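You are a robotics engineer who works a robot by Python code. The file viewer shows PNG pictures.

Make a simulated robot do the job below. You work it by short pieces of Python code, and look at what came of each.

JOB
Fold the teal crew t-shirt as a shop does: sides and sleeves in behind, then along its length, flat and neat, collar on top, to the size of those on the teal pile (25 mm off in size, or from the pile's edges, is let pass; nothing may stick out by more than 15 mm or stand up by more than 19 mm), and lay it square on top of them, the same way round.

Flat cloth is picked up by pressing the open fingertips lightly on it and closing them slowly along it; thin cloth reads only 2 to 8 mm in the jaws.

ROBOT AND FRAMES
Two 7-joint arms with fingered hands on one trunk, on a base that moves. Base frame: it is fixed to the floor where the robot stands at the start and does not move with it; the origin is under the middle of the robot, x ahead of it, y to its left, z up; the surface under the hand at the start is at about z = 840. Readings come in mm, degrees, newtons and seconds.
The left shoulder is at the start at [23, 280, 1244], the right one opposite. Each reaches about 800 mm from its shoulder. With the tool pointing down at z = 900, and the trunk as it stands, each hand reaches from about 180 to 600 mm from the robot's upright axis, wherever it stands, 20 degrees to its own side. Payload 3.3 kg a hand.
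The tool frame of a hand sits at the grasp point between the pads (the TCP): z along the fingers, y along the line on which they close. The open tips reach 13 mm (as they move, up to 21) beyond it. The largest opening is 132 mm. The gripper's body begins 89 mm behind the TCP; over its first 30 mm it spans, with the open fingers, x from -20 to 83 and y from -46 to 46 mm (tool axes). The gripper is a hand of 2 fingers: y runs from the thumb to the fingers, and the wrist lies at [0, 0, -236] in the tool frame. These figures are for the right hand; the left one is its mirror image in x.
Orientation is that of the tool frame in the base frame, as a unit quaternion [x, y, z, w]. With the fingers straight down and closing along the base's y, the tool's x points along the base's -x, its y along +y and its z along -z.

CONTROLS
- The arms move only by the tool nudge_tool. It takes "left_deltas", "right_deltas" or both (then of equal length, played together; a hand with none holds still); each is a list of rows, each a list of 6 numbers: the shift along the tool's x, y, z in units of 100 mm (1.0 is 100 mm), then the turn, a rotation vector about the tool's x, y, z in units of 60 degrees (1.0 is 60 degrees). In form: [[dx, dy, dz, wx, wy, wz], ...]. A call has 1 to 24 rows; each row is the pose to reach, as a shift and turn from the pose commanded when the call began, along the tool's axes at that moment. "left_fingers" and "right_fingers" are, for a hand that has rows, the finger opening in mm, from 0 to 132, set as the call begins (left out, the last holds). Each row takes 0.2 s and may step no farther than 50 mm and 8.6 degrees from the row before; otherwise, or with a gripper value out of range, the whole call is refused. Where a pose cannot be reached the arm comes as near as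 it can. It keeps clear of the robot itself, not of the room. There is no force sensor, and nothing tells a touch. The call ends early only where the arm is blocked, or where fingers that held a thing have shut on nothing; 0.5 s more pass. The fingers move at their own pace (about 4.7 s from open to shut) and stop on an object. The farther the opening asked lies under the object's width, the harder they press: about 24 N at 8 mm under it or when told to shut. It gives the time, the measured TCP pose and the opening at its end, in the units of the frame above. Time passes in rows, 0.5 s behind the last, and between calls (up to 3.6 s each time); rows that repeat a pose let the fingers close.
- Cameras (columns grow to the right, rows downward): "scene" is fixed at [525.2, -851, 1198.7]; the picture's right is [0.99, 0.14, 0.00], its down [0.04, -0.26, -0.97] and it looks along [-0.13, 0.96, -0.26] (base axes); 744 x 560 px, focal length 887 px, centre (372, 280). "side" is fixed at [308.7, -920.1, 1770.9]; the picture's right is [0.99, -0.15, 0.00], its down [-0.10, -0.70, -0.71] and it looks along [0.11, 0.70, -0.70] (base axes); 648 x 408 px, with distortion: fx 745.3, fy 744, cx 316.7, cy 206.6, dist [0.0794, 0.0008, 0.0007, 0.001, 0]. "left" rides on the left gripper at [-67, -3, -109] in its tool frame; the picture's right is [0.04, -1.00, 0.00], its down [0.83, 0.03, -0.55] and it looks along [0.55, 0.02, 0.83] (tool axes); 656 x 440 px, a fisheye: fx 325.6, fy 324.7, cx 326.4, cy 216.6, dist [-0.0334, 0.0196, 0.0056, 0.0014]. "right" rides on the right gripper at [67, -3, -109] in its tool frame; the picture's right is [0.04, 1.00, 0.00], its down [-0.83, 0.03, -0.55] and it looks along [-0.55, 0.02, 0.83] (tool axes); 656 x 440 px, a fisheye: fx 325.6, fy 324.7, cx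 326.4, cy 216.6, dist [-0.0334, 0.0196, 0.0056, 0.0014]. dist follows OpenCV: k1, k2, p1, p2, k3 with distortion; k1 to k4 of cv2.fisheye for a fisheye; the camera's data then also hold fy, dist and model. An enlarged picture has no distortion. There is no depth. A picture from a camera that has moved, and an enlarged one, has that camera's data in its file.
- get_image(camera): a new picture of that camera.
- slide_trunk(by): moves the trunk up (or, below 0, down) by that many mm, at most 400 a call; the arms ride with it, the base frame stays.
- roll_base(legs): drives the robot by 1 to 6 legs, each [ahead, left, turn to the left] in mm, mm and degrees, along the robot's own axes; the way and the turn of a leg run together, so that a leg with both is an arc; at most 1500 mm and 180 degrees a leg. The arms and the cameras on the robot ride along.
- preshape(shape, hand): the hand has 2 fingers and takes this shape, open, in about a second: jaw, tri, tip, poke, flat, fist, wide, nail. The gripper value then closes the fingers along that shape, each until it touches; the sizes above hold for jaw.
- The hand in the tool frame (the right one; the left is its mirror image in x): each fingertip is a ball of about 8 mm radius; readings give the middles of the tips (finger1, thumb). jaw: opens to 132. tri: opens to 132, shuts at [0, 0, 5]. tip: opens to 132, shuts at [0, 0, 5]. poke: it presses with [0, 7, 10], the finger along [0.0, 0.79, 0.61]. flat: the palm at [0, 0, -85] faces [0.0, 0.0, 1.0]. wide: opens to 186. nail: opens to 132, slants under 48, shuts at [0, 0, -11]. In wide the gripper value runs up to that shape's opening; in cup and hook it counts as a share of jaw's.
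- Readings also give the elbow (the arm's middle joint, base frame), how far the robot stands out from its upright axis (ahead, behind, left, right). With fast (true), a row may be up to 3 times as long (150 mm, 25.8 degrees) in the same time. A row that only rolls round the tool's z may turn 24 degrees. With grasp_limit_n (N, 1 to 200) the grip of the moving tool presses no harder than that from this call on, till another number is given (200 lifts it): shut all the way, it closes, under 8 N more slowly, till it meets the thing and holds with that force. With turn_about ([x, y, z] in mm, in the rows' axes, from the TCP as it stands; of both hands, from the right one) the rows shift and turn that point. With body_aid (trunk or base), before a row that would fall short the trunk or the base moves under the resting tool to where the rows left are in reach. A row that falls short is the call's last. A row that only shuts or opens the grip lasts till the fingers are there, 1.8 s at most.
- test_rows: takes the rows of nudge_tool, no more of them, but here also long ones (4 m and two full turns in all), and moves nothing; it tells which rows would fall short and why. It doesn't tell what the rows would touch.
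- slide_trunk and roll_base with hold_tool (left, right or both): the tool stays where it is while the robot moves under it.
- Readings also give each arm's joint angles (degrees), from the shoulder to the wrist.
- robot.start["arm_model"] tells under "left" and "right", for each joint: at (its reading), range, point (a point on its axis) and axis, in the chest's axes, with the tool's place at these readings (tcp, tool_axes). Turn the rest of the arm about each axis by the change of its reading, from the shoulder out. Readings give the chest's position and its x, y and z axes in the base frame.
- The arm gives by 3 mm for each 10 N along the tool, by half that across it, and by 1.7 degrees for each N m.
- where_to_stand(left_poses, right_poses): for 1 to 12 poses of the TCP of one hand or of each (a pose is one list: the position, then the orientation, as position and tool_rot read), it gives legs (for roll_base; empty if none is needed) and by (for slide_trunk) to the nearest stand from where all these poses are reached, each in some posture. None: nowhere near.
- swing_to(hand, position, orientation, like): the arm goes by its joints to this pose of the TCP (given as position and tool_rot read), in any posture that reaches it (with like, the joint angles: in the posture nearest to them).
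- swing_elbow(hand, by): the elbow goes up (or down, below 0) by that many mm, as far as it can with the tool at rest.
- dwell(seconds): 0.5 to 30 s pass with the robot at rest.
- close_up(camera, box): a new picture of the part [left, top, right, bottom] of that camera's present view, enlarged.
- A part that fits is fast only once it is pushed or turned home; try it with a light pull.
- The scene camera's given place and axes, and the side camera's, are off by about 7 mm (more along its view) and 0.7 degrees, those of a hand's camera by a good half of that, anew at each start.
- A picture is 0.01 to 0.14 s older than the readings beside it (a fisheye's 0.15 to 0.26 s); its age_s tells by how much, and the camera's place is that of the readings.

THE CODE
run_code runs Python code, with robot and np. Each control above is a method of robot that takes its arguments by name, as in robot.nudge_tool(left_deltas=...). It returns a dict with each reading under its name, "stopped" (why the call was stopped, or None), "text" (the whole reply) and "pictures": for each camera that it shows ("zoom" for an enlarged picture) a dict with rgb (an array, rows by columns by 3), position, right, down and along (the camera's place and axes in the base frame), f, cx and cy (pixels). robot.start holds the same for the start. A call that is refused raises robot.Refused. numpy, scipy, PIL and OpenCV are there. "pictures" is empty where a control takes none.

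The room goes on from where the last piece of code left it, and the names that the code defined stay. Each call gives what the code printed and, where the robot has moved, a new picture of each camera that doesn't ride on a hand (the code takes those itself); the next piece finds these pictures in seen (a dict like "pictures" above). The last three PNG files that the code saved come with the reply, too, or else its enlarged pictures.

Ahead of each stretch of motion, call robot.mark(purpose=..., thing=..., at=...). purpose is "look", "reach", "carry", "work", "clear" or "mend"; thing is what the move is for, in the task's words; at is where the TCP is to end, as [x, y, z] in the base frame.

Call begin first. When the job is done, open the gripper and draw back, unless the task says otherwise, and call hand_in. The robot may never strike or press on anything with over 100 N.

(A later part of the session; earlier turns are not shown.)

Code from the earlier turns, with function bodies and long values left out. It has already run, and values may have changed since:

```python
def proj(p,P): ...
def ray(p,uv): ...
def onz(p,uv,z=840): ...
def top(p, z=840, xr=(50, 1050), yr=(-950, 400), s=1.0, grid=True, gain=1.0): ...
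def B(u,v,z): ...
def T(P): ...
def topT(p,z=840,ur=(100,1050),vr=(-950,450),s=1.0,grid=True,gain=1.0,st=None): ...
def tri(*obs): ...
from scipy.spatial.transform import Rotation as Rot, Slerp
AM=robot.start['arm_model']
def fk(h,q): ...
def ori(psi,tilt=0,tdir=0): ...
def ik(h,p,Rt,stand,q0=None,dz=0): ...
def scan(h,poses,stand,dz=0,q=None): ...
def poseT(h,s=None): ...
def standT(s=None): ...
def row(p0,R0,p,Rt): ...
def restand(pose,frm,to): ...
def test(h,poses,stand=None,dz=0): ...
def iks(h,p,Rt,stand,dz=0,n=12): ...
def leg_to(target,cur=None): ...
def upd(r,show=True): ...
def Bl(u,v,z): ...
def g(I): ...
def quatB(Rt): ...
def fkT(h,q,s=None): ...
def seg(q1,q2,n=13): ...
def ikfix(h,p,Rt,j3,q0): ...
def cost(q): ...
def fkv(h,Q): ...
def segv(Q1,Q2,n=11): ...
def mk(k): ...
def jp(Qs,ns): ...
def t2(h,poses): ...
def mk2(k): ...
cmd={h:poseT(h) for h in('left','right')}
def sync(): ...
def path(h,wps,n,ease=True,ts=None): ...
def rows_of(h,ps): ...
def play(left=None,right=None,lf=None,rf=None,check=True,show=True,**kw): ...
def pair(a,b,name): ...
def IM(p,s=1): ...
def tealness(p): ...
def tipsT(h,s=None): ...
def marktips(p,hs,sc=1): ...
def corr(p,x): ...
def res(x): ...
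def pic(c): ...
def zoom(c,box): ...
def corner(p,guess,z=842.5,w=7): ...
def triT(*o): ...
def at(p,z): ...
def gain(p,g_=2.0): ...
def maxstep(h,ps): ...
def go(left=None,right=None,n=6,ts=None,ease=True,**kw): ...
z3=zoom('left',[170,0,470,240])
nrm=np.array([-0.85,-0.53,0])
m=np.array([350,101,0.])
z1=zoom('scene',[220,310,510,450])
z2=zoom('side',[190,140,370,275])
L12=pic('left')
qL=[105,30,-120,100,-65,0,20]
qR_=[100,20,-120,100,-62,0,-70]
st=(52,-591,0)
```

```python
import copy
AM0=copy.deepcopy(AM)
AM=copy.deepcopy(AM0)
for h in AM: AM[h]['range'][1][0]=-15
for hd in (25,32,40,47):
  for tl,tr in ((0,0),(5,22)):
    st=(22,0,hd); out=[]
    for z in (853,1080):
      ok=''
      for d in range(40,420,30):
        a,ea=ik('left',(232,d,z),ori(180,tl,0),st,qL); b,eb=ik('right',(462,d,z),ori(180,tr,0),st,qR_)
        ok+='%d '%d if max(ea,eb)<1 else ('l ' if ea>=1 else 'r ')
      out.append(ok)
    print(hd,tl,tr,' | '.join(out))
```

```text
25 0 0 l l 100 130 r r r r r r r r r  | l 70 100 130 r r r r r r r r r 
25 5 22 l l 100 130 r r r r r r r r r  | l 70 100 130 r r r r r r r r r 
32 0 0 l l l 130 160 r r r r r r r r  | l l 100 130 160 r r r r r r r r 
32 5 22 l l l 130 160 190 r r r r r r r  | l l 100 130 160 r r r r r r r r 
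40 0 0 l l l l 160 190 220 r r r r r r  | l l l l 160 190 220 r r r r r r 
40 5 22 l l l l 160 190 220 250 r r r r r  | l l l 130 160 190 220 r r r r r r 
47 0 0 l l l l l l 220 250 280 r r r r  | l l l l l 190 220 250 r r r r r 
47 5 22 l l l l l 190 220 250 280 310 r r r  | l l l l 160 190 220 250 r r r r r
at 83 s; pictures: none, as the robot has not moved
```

```python
AM=AM0
import re
def t3(stand,L_,R_,dz=0):
    a={}
    for h,poses in(('left',L_),('right',R_)):
        if poses is None: continue
        p0,R0=poseT(h); poses=[restand(x,stand,standT()) for x in poses]
        a[h+'_deltas']=[[float(v) for v in row(p0,R0,np.array(p)-[0,0,dz],Rt)] for p,Rt in poses]
    try: r=robot.test_rows(**a)
    except robot.Refused as e: return 'REF '+str(e)
    return ' || '.join(l[:135] for l in r['text'].split('\n') if 'fingertips at' not in l)
for hd in (36,44,52):
  st=(22,0,hd)
  for z in (853,1130):
    for ds in ([230,200,170,140,110,80,50],[230,260,290,320,350,380]):
        Lp=[((232,230,950),ori(180))]+[((232,d,z),ori(180)) for d in ds]; Rp=[((462,200,950),ori(180,15,0))]+[((462,d,z),ori(180,15,0)) for d in ds]
        print(hd,z,ds,t3(st,Lp,Rp))
```

```text
36 853 [230, 200, 170, 140, 110, 80, 50] left hand would fall short: row 6, 7, 8 (row 6: the arm would meet the robot's body; short by 30.0 mm and 0.0 degrees; no clear posture || right hand would fall short: row 2 (row 2: the arm would meet the robot's body; short by 12.0 mm and 0.0 degrees; another posture of th
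36 853 [230, 260, 290, 320, 350, 380] right hand would fall short: row 2, 3, 4, 5, 6, 7 (row 2: the arm would meet the robot's body; short by 12.0 mm and 0.0 degrees; no cle
36 1130 [230, 200, 170, 140, 110, 80, 50] left hand would fall short: row 7, 8 (row 7: the arm would meet the robot's body; short by 26.0 mm and 0.0 degrees; the last pose is in || right hand would fall short: row 2 (row 2: the arm would meet the robot's body; short by 68.0 mm and 0.0 degrees; another posture of th
36 1130 [230, 260, 290, 320, 350, 380] right hand would fall short: row 2, 3, 4, 5, 6, 7 (row 2: the arm would meet the robot's body; short by 68.0 mm and 0.0 degrees; no cle
44 853 [230, 200, 170, 140, 110, 80, 50] left hand would fall short: row 4, 5, 6, 7, 8 (row 4: the arm would meet the robot's body; short by 15.0 mm and 0.0 degrees; no clear p
44 853 [230, 260, 290, 320, 350, 380] right hand would fall short: row 4, 5, 6, 7 (row 4: the arm would meet the robot's body; short by 15.0 mm and 0.0 degrees; no clear pos
44 1130 [230, 200, 170, 140, 110, 80, 50] left hand would fall short: row 5, 6, 7, 8 (row 5: the arm would meet the robot's body; short by 19.0 mm and 0.0 degrees; no clear post
44 1130 [230, 260, 290, 320, 350, 380] right hand would fall short: row 3, 4, 5, 6, 7 (row 3: the arm would meet the robot's body; short by 10.0 mm and 0.0 degrees; no clear 
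52 853 [230, 200, 170, 140, 110, 80, 50] left hand would fall short: row 2, 3, 4, 5, 6, 7, 8 (row 2: the arm would meet the robot's body; short by 9.0 mm and 0.0 degrees; no cl
52 853 [230, 260, 290, 320, 350, 380] left hand would fall short: row 2 (row 2: the arm would meet the robot's body; short by 9.0 mm and 0.0 degrees; another posture of the  || right hand would fall short: row 6, 7 (row 6: the arm would meet the robot's body; short by 26.0 mm and 0.0 degrees; the last pose is i
52 1130 [230, 200, 170, 140, 110, 80, 50] left hand would fall short: row 2, 3, 4, 5, 6, 7, 8 (row 2: the arm would meet the robot's body; short by 89.0 mm and 0.0 degrees; no c
52 1130 [230, 260, 290, 320, 350, 380] left hand would fall short: row 2, 3 (row 2: the arm would meet the robot's body; short by 89.0 mm and 0.0 degrees; another posture of  || right hand would fall short: row 5, 6, 7 (row 5: the arm would meet the robot's body; short by 19.0 mm and 0.0 degrees; the last pose i
at 83 s; pictures: scene, side
```

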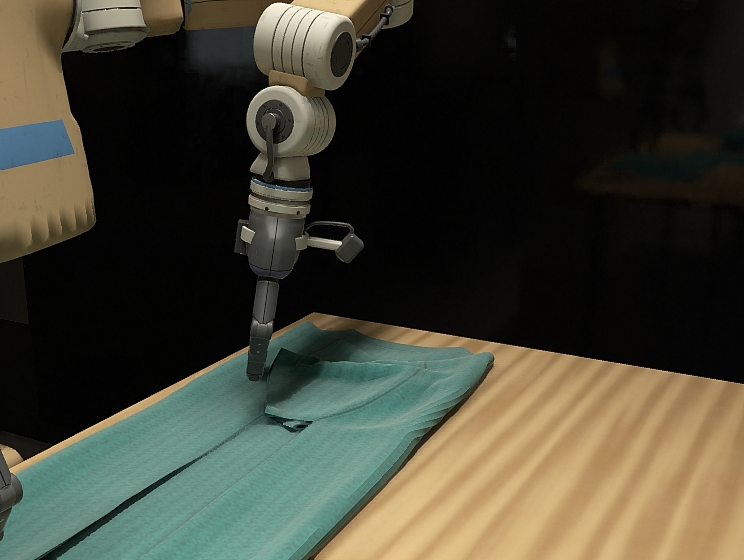

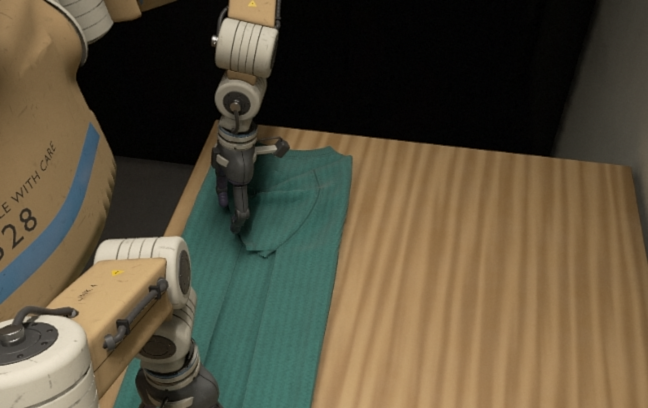

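```python
def o2(tv,tu=0): return Rot.from_euler('x',tv,degrees=True)*ori(180,tu,0)   # tv>0: fingers lean toward +v
print(o2(20,10).as_matrix()[:,2])
for hd,tuR,tuL in ((44,15,0),(44,8,0),(42,8,5),(46,8,0)):
    st=(22,0,hd)
    seq=[(222,900,3),(222,855,3),(200,930,-5),(90,1035,-25),(170,960,-12),(262,870,0),(290,870,10),(255,858,4),(245,1000,0),(235,1240,0)]
    print(hd,tuR,tuL,t3(st,[((238,d,z),o2(t,tuL)) for d,z,t in seq],[((462,d,z),o2(t,tuR)) for d,z,t in seq]))
st=(50,-591,0)
for toe in (0,12):
    seq=[(400,1250,0),(550,1250,35),(765,1240,72),(780,1235,75),(650,1100,55),(550,1000,45),(465,915,30),(440,915,10)]
    def o3(t,toe): return ori(90,t,0)*Rot.from_euler('y',toe,degrees=True)
    print(o3(70,toe).as_matrix()[:,2].round(2),t3(st,[((u,-476,z),o3(t,toe)) for u,z,t in seq],[((u,-706,z),o3(t,-toe)) for u,z,t in seq]))
```

```text
[ 0.17364818  0.33682409 -0.92541658]
44 15 0 right hand would fall short: row 10 (row 10: the arm would meet the robot's body; short by 59.0 mm and 0.0 degrees; the last pose is in
44 8 0 right hand would fall short: row 10 (row 10: the arm would meet the robot's body; short by 72.0 mm and 0.0 degrees; the last pose is in
42 8 5 right hand would fall short: row 10 (row 10: the arm would meet the robot's body; short by 116.0 mm and 0.0 degrees; the last pose is i
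46 8 0 right hand would fall short: row 10 (row 10: joint 3 at its end (1 is at the shoulder); short by 45.0 mm and 0.0 degrees; the last pose
[ 0.94  0.   -0.34] every row is in reach
[ 0.92 -0.21 -0.33] every row is in reach
at 83 s; pictures: scene, side
```

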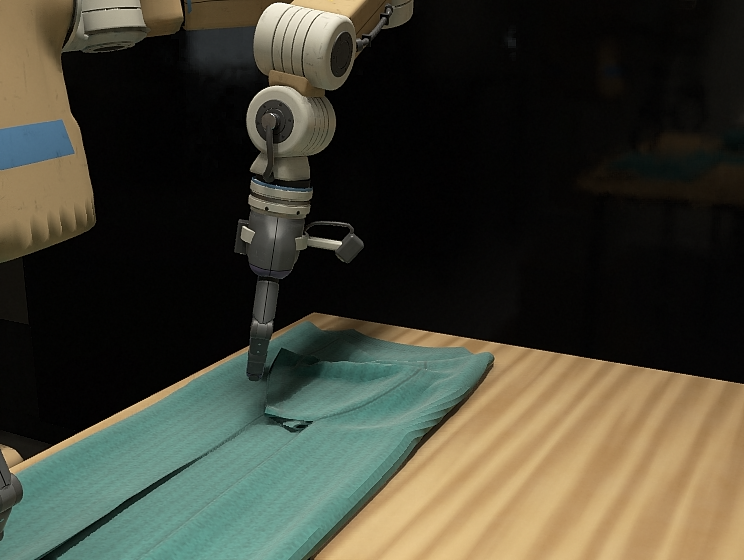

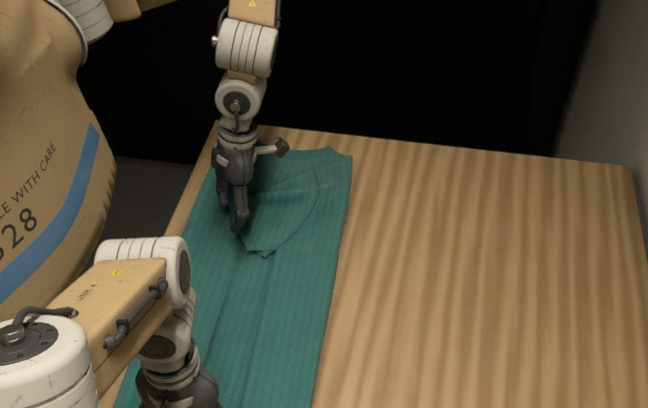

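```python
z3=zoom('left',[70,0,270,180]); z1b=zoom('scene',[255,330,440,410]); pair(gain(z3,1.6),gain(z1b,1.8),'a.png')
print('tip',triT((z1,(158,197)),(L12,(121,152))))
print('kink',triT((z1,(246,220)),(z2,(244,146)),(L12,(128,54))))
print('lowc',triT((z1,(116,366)),(z2,(222,337)),(L12,(441,147))))
# ridge line: height at which two views agree
for uu,pz1,pz2 in ((0,(330,232),(300,157)),):
    pass
for z in (855,860,865,870):
    a=[T(onz(z1,q,z))[:2].round() for q in ((270,230),(340,233),(420,237),(480,242))]; b=[T(onz(z2,q,z))[:2].round() for q in ((262,160),(310,154),(370,151),(420,147))]
    print(z,a,b)
```

```text
tip (array([256.5, 157.7, 869. ]), [2.4, 2.4])
kink (array([302.5, 164.3, 861.6]), [2.8, 3.4, 2.4])
lowc (array([327.2,  15.8, 857.6]), [2.3, 0.5, 2.6])
855 [array([306., 174.]), array([335., 185.]), array([368., 196.]), array([394., 203.])] [array([317., 158.]), array([344., 168.]), array([378., 176.]), array([407., 185.])]
860 [array([312., 162.]), array([341., 173.]), array([374., 184.]), array([399., 191.])] [array([318., 153.]), array([345., 163.]), array([379., 171.]), array([408., 179.])]
865 [array([319., 150.]), array([347., 161.]), array([380., 172.]), array([405., 178.])] [array([320., 148.]), array([346., 158.]), array([380., 166.]), array([409., 174.])]
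870 [array([326., 139.]), array([354., 149.]), array([386., 160.]), array([410., 166.])] [array([321., 143.]), array([348., 153.]), array([382., 161.]), array([410., 169.])]
at 83 s; pictures: a.png
```

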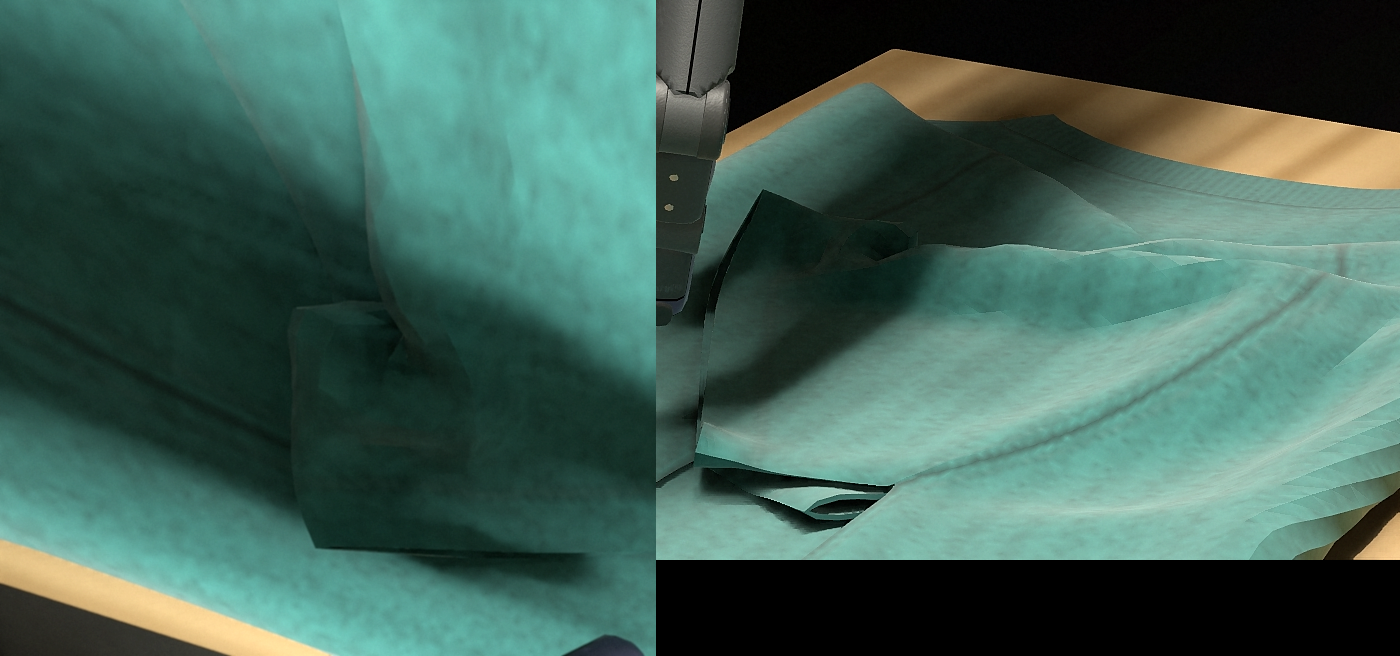

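```python
C1=(18,-572,44)
robot.mark(purpose='reach',thing='teal t-shirt, both hem corners',at=Bl(238,-350,857))
r=upd(robot.roll_base(legs=[leg_to(C1)])); sync()
R13=pic('right'); L13=pic('left'); S13=pic('side')
pair(IM(L13),IM(R13),'a.png')
topT(S13,z=847,ur=(150,560),vr=(-300,360),s=1.8).save('b.png')
```

```text
t 85.8 stopped None stand [  19.2 -568.4   43.6] chest z 1243.8
  left [  -3.9 -217.2  895.5] z-axis [-0.03 -0.17 -0.99] y-axis [-0.98  0.19 -0.  ] gap 47.5 [[0.4, 31.9, 5.1], [-0.4, -32.2, 5.0]] [ 102.   48. -119.  137.  -65.   -2.  -61.]
  right [ 339.  -455.6  925.2] z-axis [-0.  0. -1.] y-axis [-0.69 -0.72  0.  ] gap 34.0 [[0.0, 24.5, 4.9], [0.4, -24.7, 5.4]] [ 107.   14. -114.  119.  -65.    4.   10.]
at 86 s; pictures: scene, side, a.png, b.png
```

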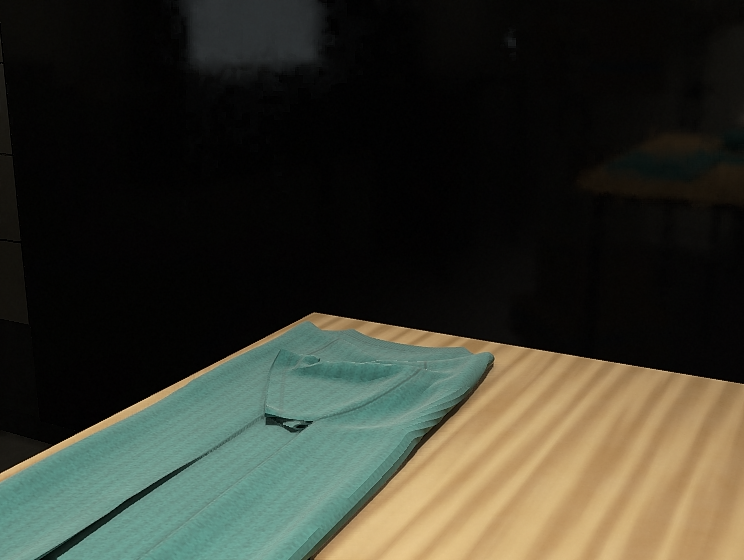

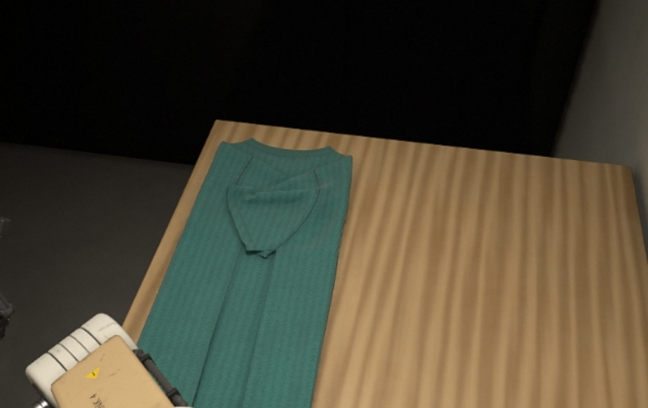

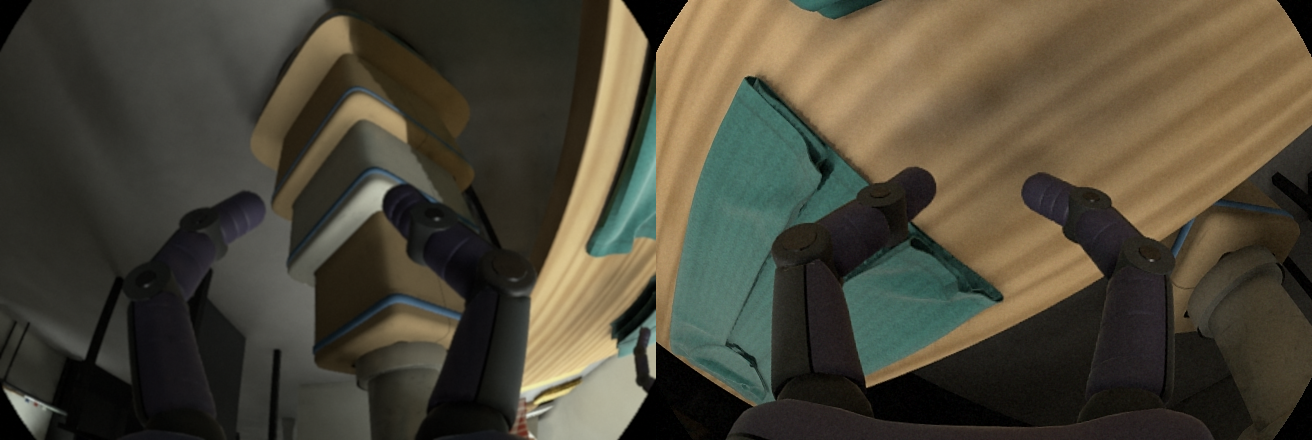

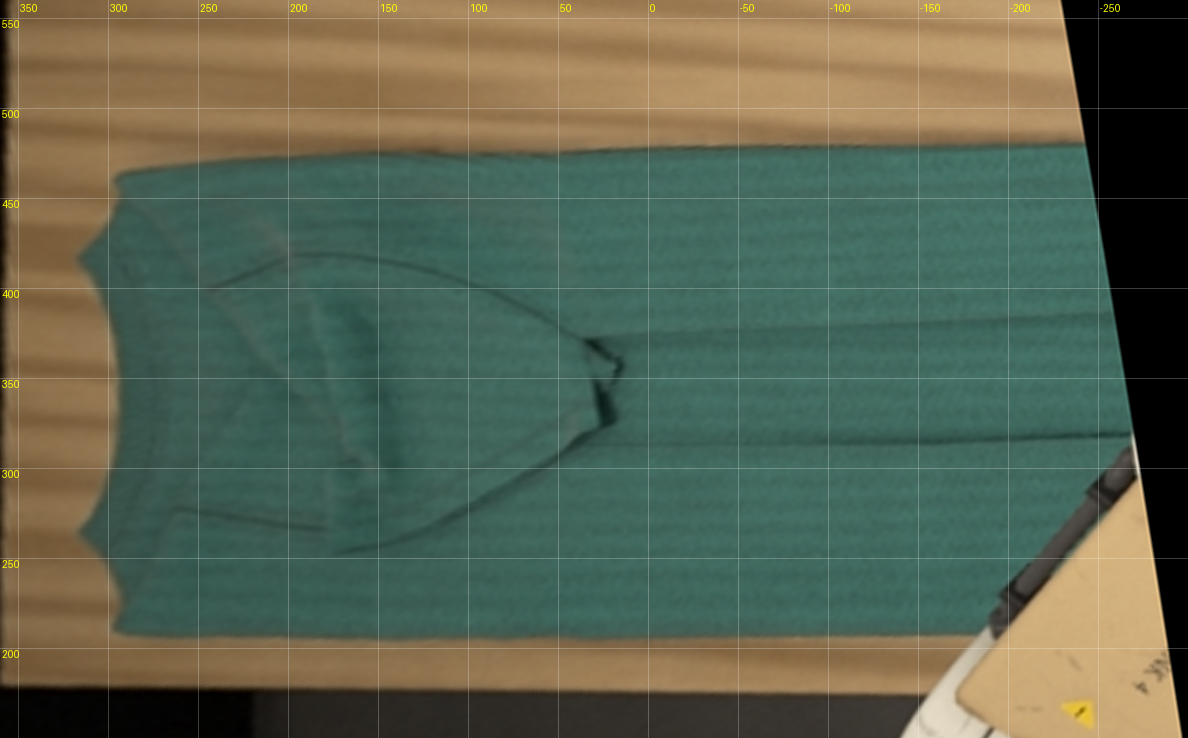

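```python
robot.mark(purpose='reach',thing='teal t-shirt, both hem corners',at=Bl(238,-350,885))
r=go(left=[((110,-275,925),ori(130,5,260)),((215,-335,915),o2(0)),((238,-349,888),o2(3))],
     right=[((385,-410,935),ori(155,3,0)),((450,-360,915),o2(2,8)),((462,-351,888),o2(3,10))],n=18,ts=np.array([0,0.42,0.82,1]),lf=32,rf=31)
R14=pic('right'); L14=pic('left')
pair(IM(L14),IM(R14),'a.png')
pair(topT(L14,z=846,ur=(170,400),vr=(-440,-220),s=3,gain=1.2),topT(R14,z=846,ur=(300,530),vr=(-440,-220),s=3,gain=1.3),'b.png')
```

```text
t 91.6 stopped None stand [  19.1 -568.    43.6] chest z 1244.5
  left [ 237.7 -349.4  888. ] z-axis [-0.    0.05 -1.  ] y-axis [-0.   -1.   -0.05] gap 31.4 [[0.3, 23.8, 4.5], [1.3, -23.7, 4.4]] [  98.  -15. -112.   90.  -69.    6.   61.]
  right [ 461.6 -351.5  888.2] z-axis [ 0.17  0.05 -0.98] y-axis [-0.   -1.   -0.05] gap 31.4 [[-0.6, 23.7, 5.9], [-0.3, -23.9, 3.8]] [ 102.    3. -127.   79.  -59.    8.  -59.]
  err [array([-0.3, -0.4,  0. ]), array([-0.4, -0.5,  0.2])]
at 92 s; pictures: scene, side, a.png, b.png
```

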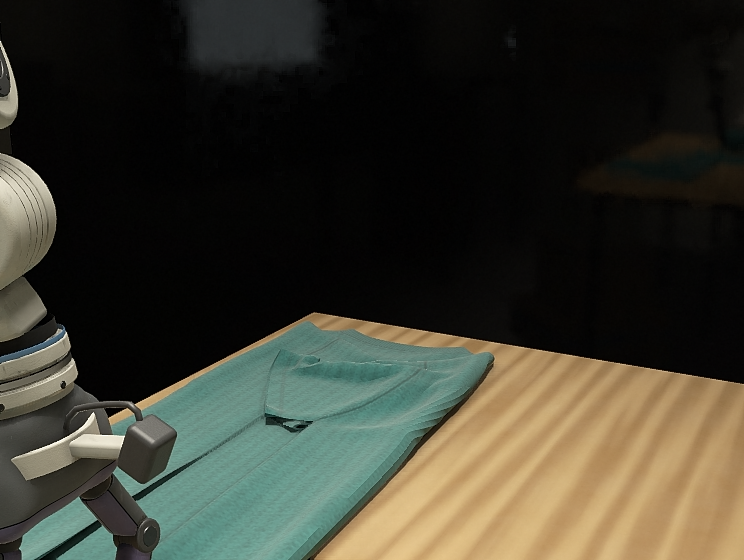

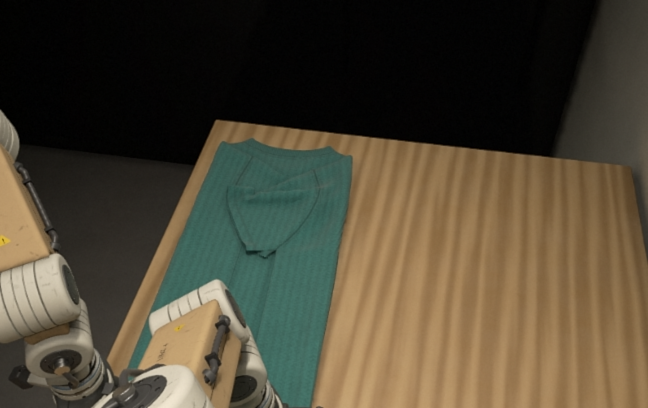

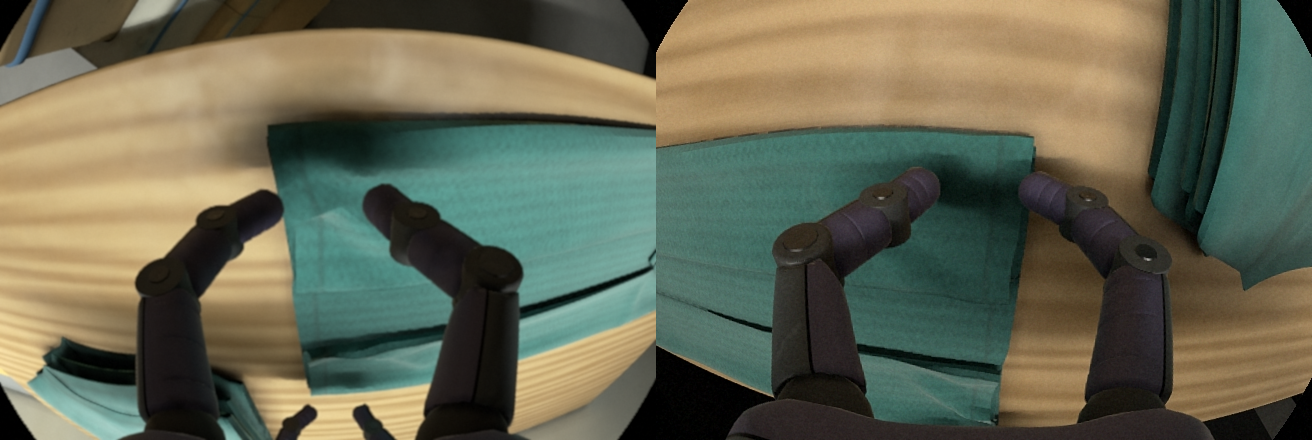

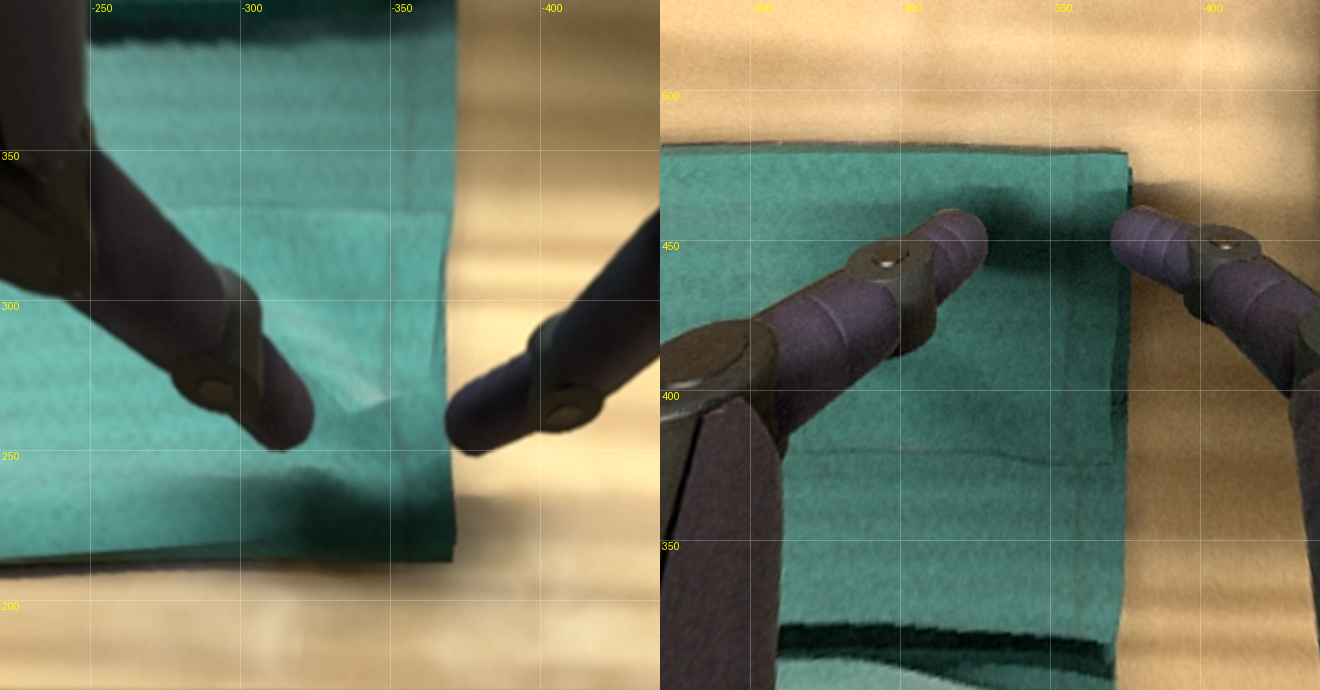

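```python
r=go(left=[((234,-346,854),o2(2))],right=[((458,-350.5,854),o2(2,10))],n=5)
yl=np.array([0,1,0.])
sl=[(cmd['left'][0]+yl*8*min(1,k/5),o2(2)) for k in range(1,9)]; sr=[(cmd['right'][0]+yl*8*min(1,k/5),o2(2,10)) for k in range(1,9)]
r=play(left=sl,right=sr,lf=0,rf=0)
pair(gain(zoom('left',[200,100,460,300]),1.5),gain(zoom('right',[200,90,460,290]),1.8),'a.png')
```

```text
t 93.1 stopped None stand [  19.2 -568.    43.6] chest z 1244.8
  left [ 234.1 -348.1  857. ] z-axis [ 0.    0.04 -1.  ] y-axis [-0.   -1.   -0.04] gap 32.7 [[0.0, 22.7, 3.8], [1.3, -23.7, 4.4]] [  94.  -14. -115.   88.  -66.    2.   59.]
  right [ 458.8 -352.4  857.6] z-axis [ 0.18  0.03 -0.98] y-axis [-0.   -1.   -0.03] gap 32.3 [[-0.2, 22.8, 4.7], [-0.3, -23.9, 3.8]] [  98.   -0. -129.   74.  -58.    7.  -60.]
  err [array([ 0.1, -2.1,  3. ]), array([ 0.8, -1.9,  3.6])]
t 95.2 stopped None stand [  19.1 -567.9   43.6] chest z 1244.6
  left [ 233.9 -337.8  855.8] z-axis [ 0.    0.04 -1.  ] y-axis [-0.   -1.   -0.04] gap 6.9 [[-0.6, 15.2, 2.9], [-0.3, -1.3, 4.1]] [  94.  -13. -115.   89.  -66.    2.   57.]
  right [ 457.9 -341.7  857.7] z-axis [ 0.18  0.04 -0.98] y-axis [-0.   -1.   -0.04] gap 4.0 [[-0.2, 12.9, 4.4], [0.3, -4.7, 4.8]] [  96.   -1. -126.   70.  -60.    6.  -62.]
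  err [array([-0.1,  0.2,  1.8]), array([-0.1,  0.8,  3.7])]
at 95 s; pictures: scene, side, a.png
```

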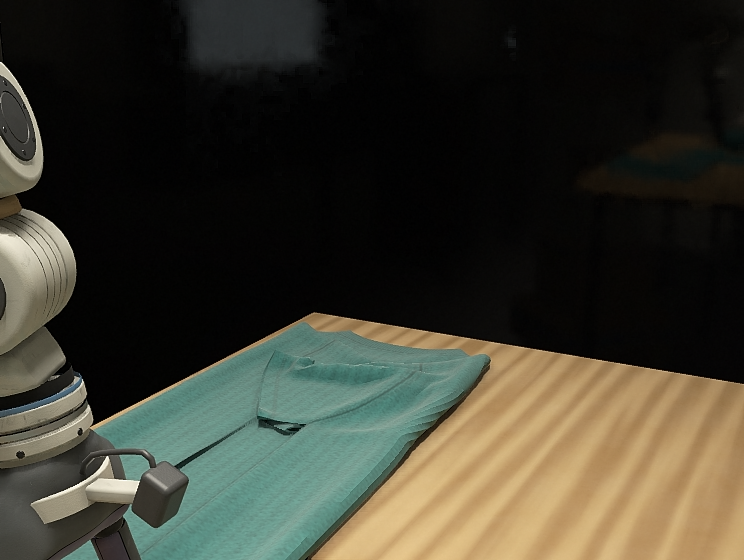

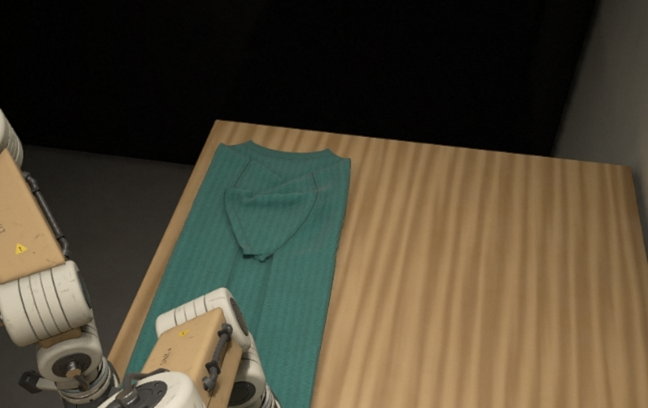

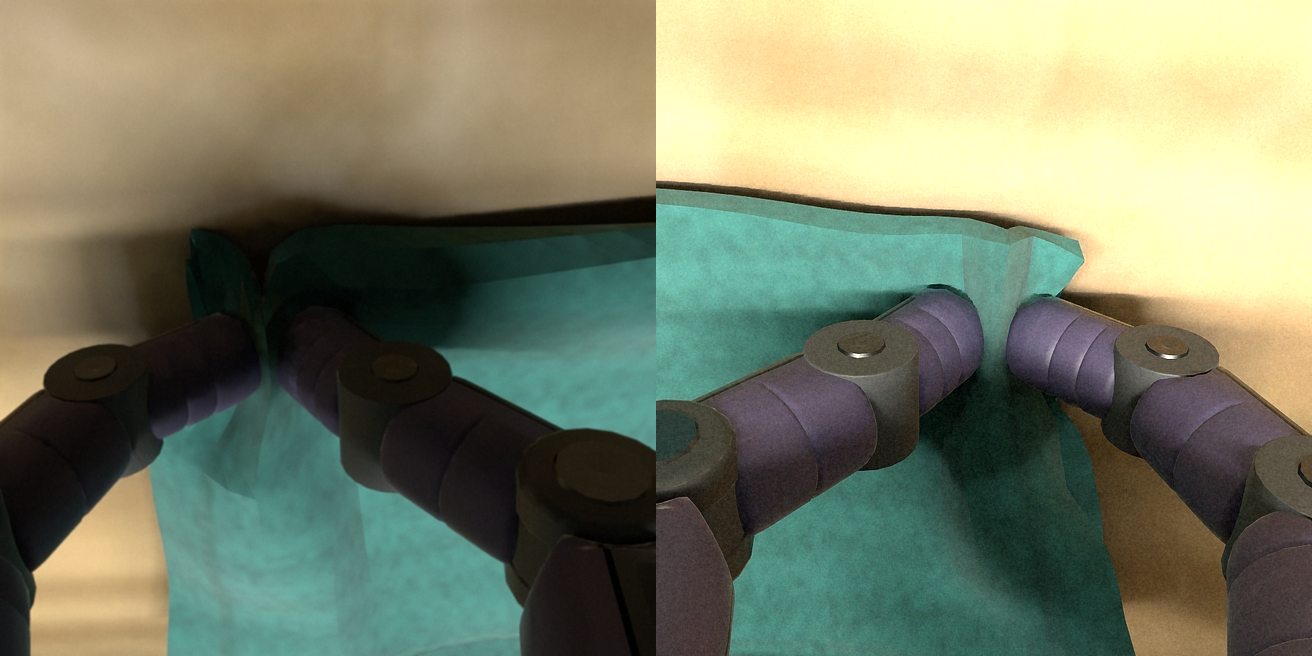

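```python
robot.mark(purpose='work',thing='teal t-shirt, fold it along its length',at=Bl(233,-470,1035))
seq=[(-345,895,0),(-385,965,-8),(-472,1035,-23)]
r=go(left=[((233,v,z),o2(t)) for v,z,t in seq],right=[((458,v-3,z),o2(t,12)) for v,z,t in seq],n=14)
R15=pic('right'); L15=pic('left'); S=pic('side')
pair(IM(L15),IM(R15),'a.png')
topT(S,z=843,ur=(150,560),vr=(-300,360),s=1.8).save('b.png')
```

```text
t 98.5 stopped None stand [  19.1 -568.    43.6] chest z 1243.4
  left [ 232.7 -473.7 1034.6] z-axis [-0.01 -0.39 -0.92] y-axis [ 0.   -0.92  0.39] gap 5.9 [[-0.6, 15.2, 2.9], [0.1, -1.1, 3.5]] [106.  -8. -88.  98. -66.  24.  70.]
  right [ 458.3 -476.5 1035.3] z-axis [ 0.21 -0.38 -0.9 ] y-axis [ 0.   -0.92  0.39] gap 4.3 [[-0.2, 12.9, 4.4], [0.0, -4.0, 4.0]] [ 128.   -4. -136.   92.  -73.   41.  -64.]
  err [array([-0.3, -1.7, -0.4]), array([ 0.3, -1.5,  0.3])]
at 99 s; pictures: scene, side, a.png, b.png
```

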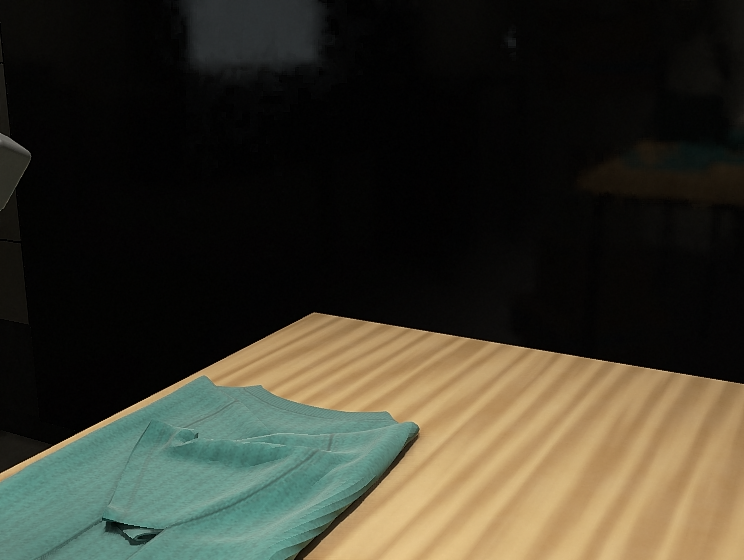

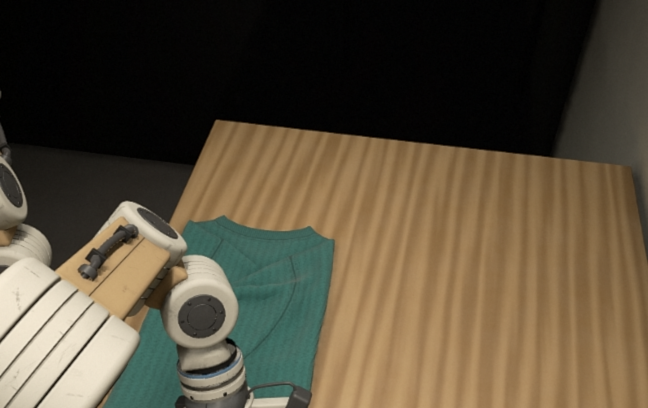

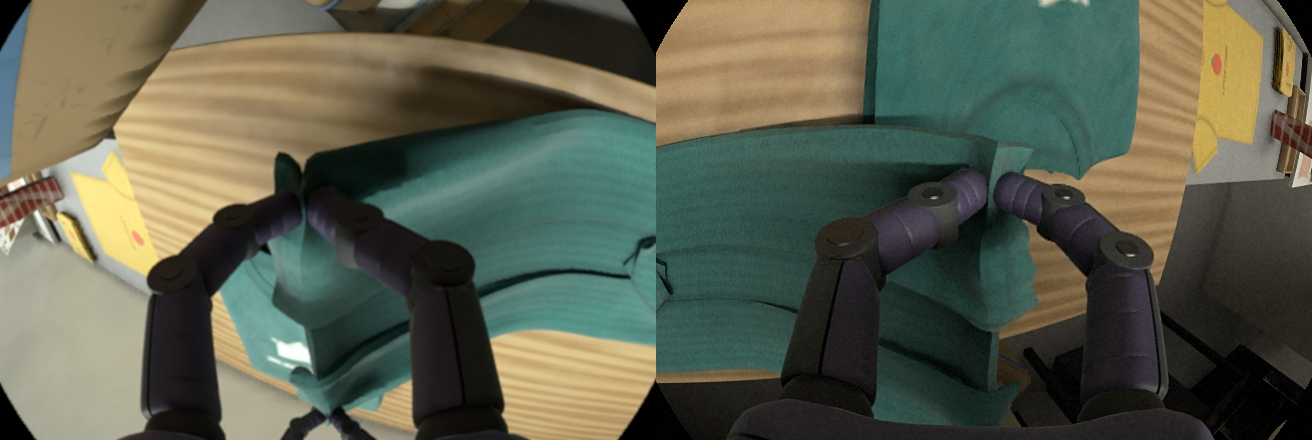

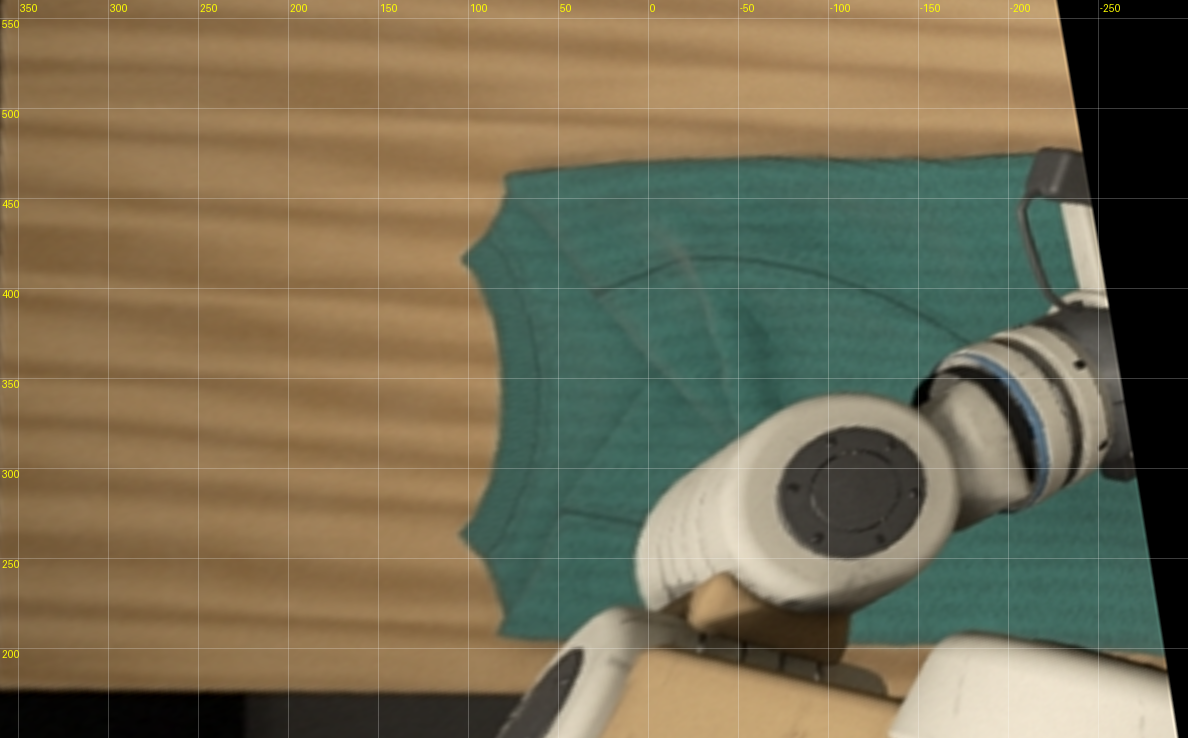

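```python
robot.mark(purpose='work',thing='teal t-shirt, fold it along its length',at=Bl(232,-135,1035))
r=upd(robot.roll_base(legs=[leg_to((17,-231,43.6))])); sync()
R16=pic('right'); L16=pic('left'); S=pic('side')
pair(IM(L16),IM(R16),'a.png')
pair(topT(L16,z=846,ur=(150,560),vr=(-350,150),s=1.3),topT(R16,z=846,ur=(150,560),vr=(-350,150),s=1.3),'b.png')
```

```text
t 101.8 stopped None stand [  16.4 -240.7   43.9] chest z 1243.4
  left [ 230.9 -144.2 1034.4] z-axis [-0.01 -0.39 -0.92] y-axis [ 0.   -0.92  0.39] gap 5.9 [[-0.6, 15.2, 2.9], [0.1, -1.1, 3.5]] [105.  -8. -88.  98. -66.  24.  70.]
  right [ 456.  -147.5 1035.7] z-axis [ 0.21 -0.38 -0.9 ] y-axis [-0.   -0.92  0.39] gap 4.3 [[-0.2, 12.9, 4.4], [0.0, -4.0, 4.0]] [ 128.   -4. -136.   91.  -73.   41.  -64.]
at 102 s; pictures: scene, side, a.png, b.png
```

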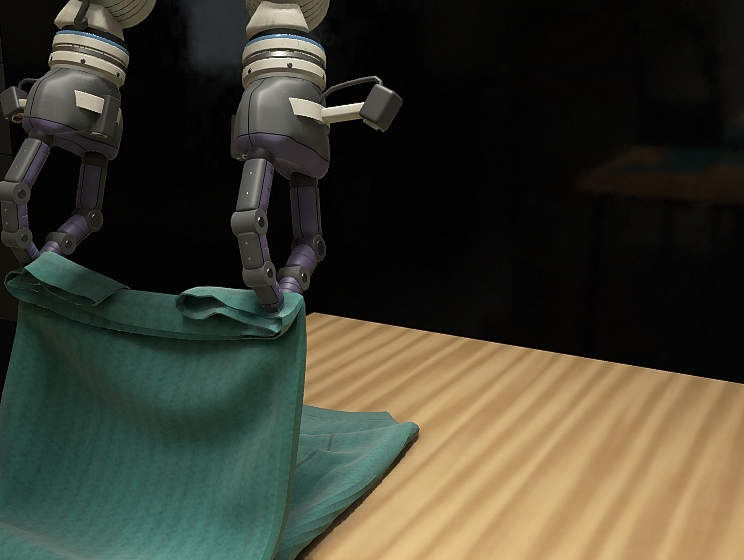

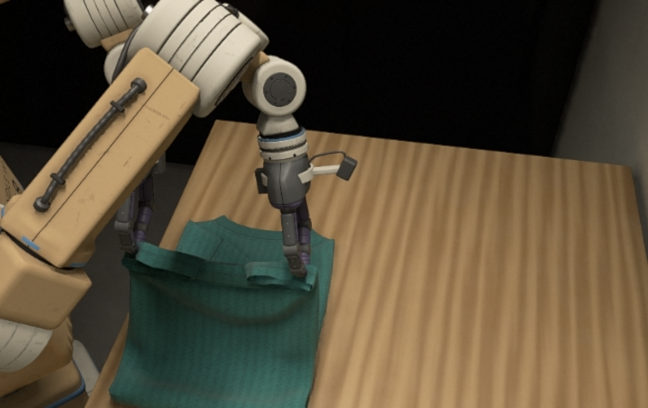

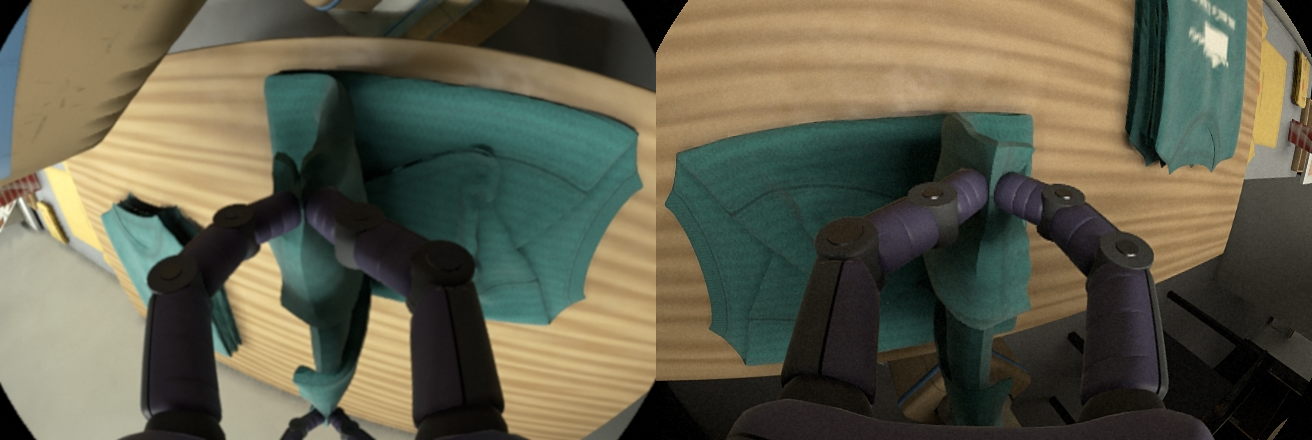

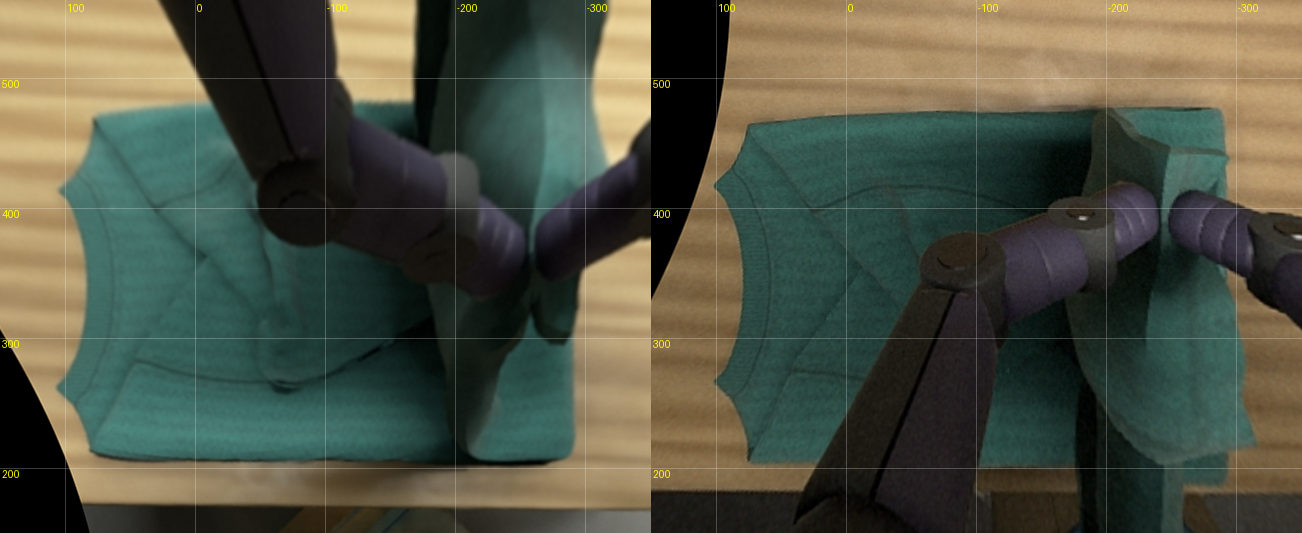

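```python
robot.mark(purpose='work',thing='teal t-shirt, fold it along its length',at=Bl(228,30,878))
r=upd(robot.roll_base(legs=[leg_to((16,-190,44))])); sync()
r=go(left=[((229,-30,958),o2(-13)),((227,26,880),o2(-4))],right=[((454,-33,958),o2(-13,12)),((452,23,880),o2(-4,12))],n=12)
R16=pic('right'); L16=pic('left'); S=pic('side')
pair(IM(L16),IM(R16),'a.png')
pair(topT(L16,z=850,ur=(150,560),vr=(-330,170),s=1.3),topT(R16,z=850,ur=(150,560),vr=(-330,170),s=1.3),'b.png')
topT(S,z=852,ur=(150,560),vr=(-300,170),s=1.8).save('c.png')
```

```text
t 103.7 stopped None stand [  11.6 -188.9   43.7] chest z 1243.4
  left [ 230.1  -93.  1034.5] z-axis [-0.   -0.39 -0.92] y-axis [ 0.   -0.92  0.39] gap 5.9 [[-0.6, 15.2, 2.9], [0.1, -1.1, 3.5]] [105.  -8. -88.  98. -66.  24.  70.]
  right [ 455.2  -95.9 1035.9] z-axis [ 0.21 -0.38 -0.9 ] y-axis [-0.   -0.92  0.39] gap 4.3 [[-0.2, 12.9, 4.4], [0.0, -4.0, 4.0]] [ 128.   -4. -136.   92.  -73.   41.  -64.]
t 106.6 stopped None stand [  11.7 -188.9   43.7] chest z 1242.7
  left [226.7  26.4 879.6] z-axis [-0.   -0.07 -1.  ] y-axis [-0.   -1.    0.07] gap 5.9 [[-0.6, 15.2, 2.9], [0.1, -1.1, 3.5]] [  96.   -8. -110.   93.  -66.    6.   57.]
  right [451.9  23.7 879.6] z-axis [ 0.21 -0.07 -0.98] y-axis [-0.   -1.    0.07] gap 4.3 [[-0.2, 12.9, 4.4], [0.0, -4.0, 4.0]] [ 101.   -5. -129.   70.  -64.   14.  -60.]
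  err [array([-0.3,  0.4, -0.4]), array([-0.1,  0.7, -0.4])]
at 107 s; pictures: scene, side, a.png, b.png, c.png
```

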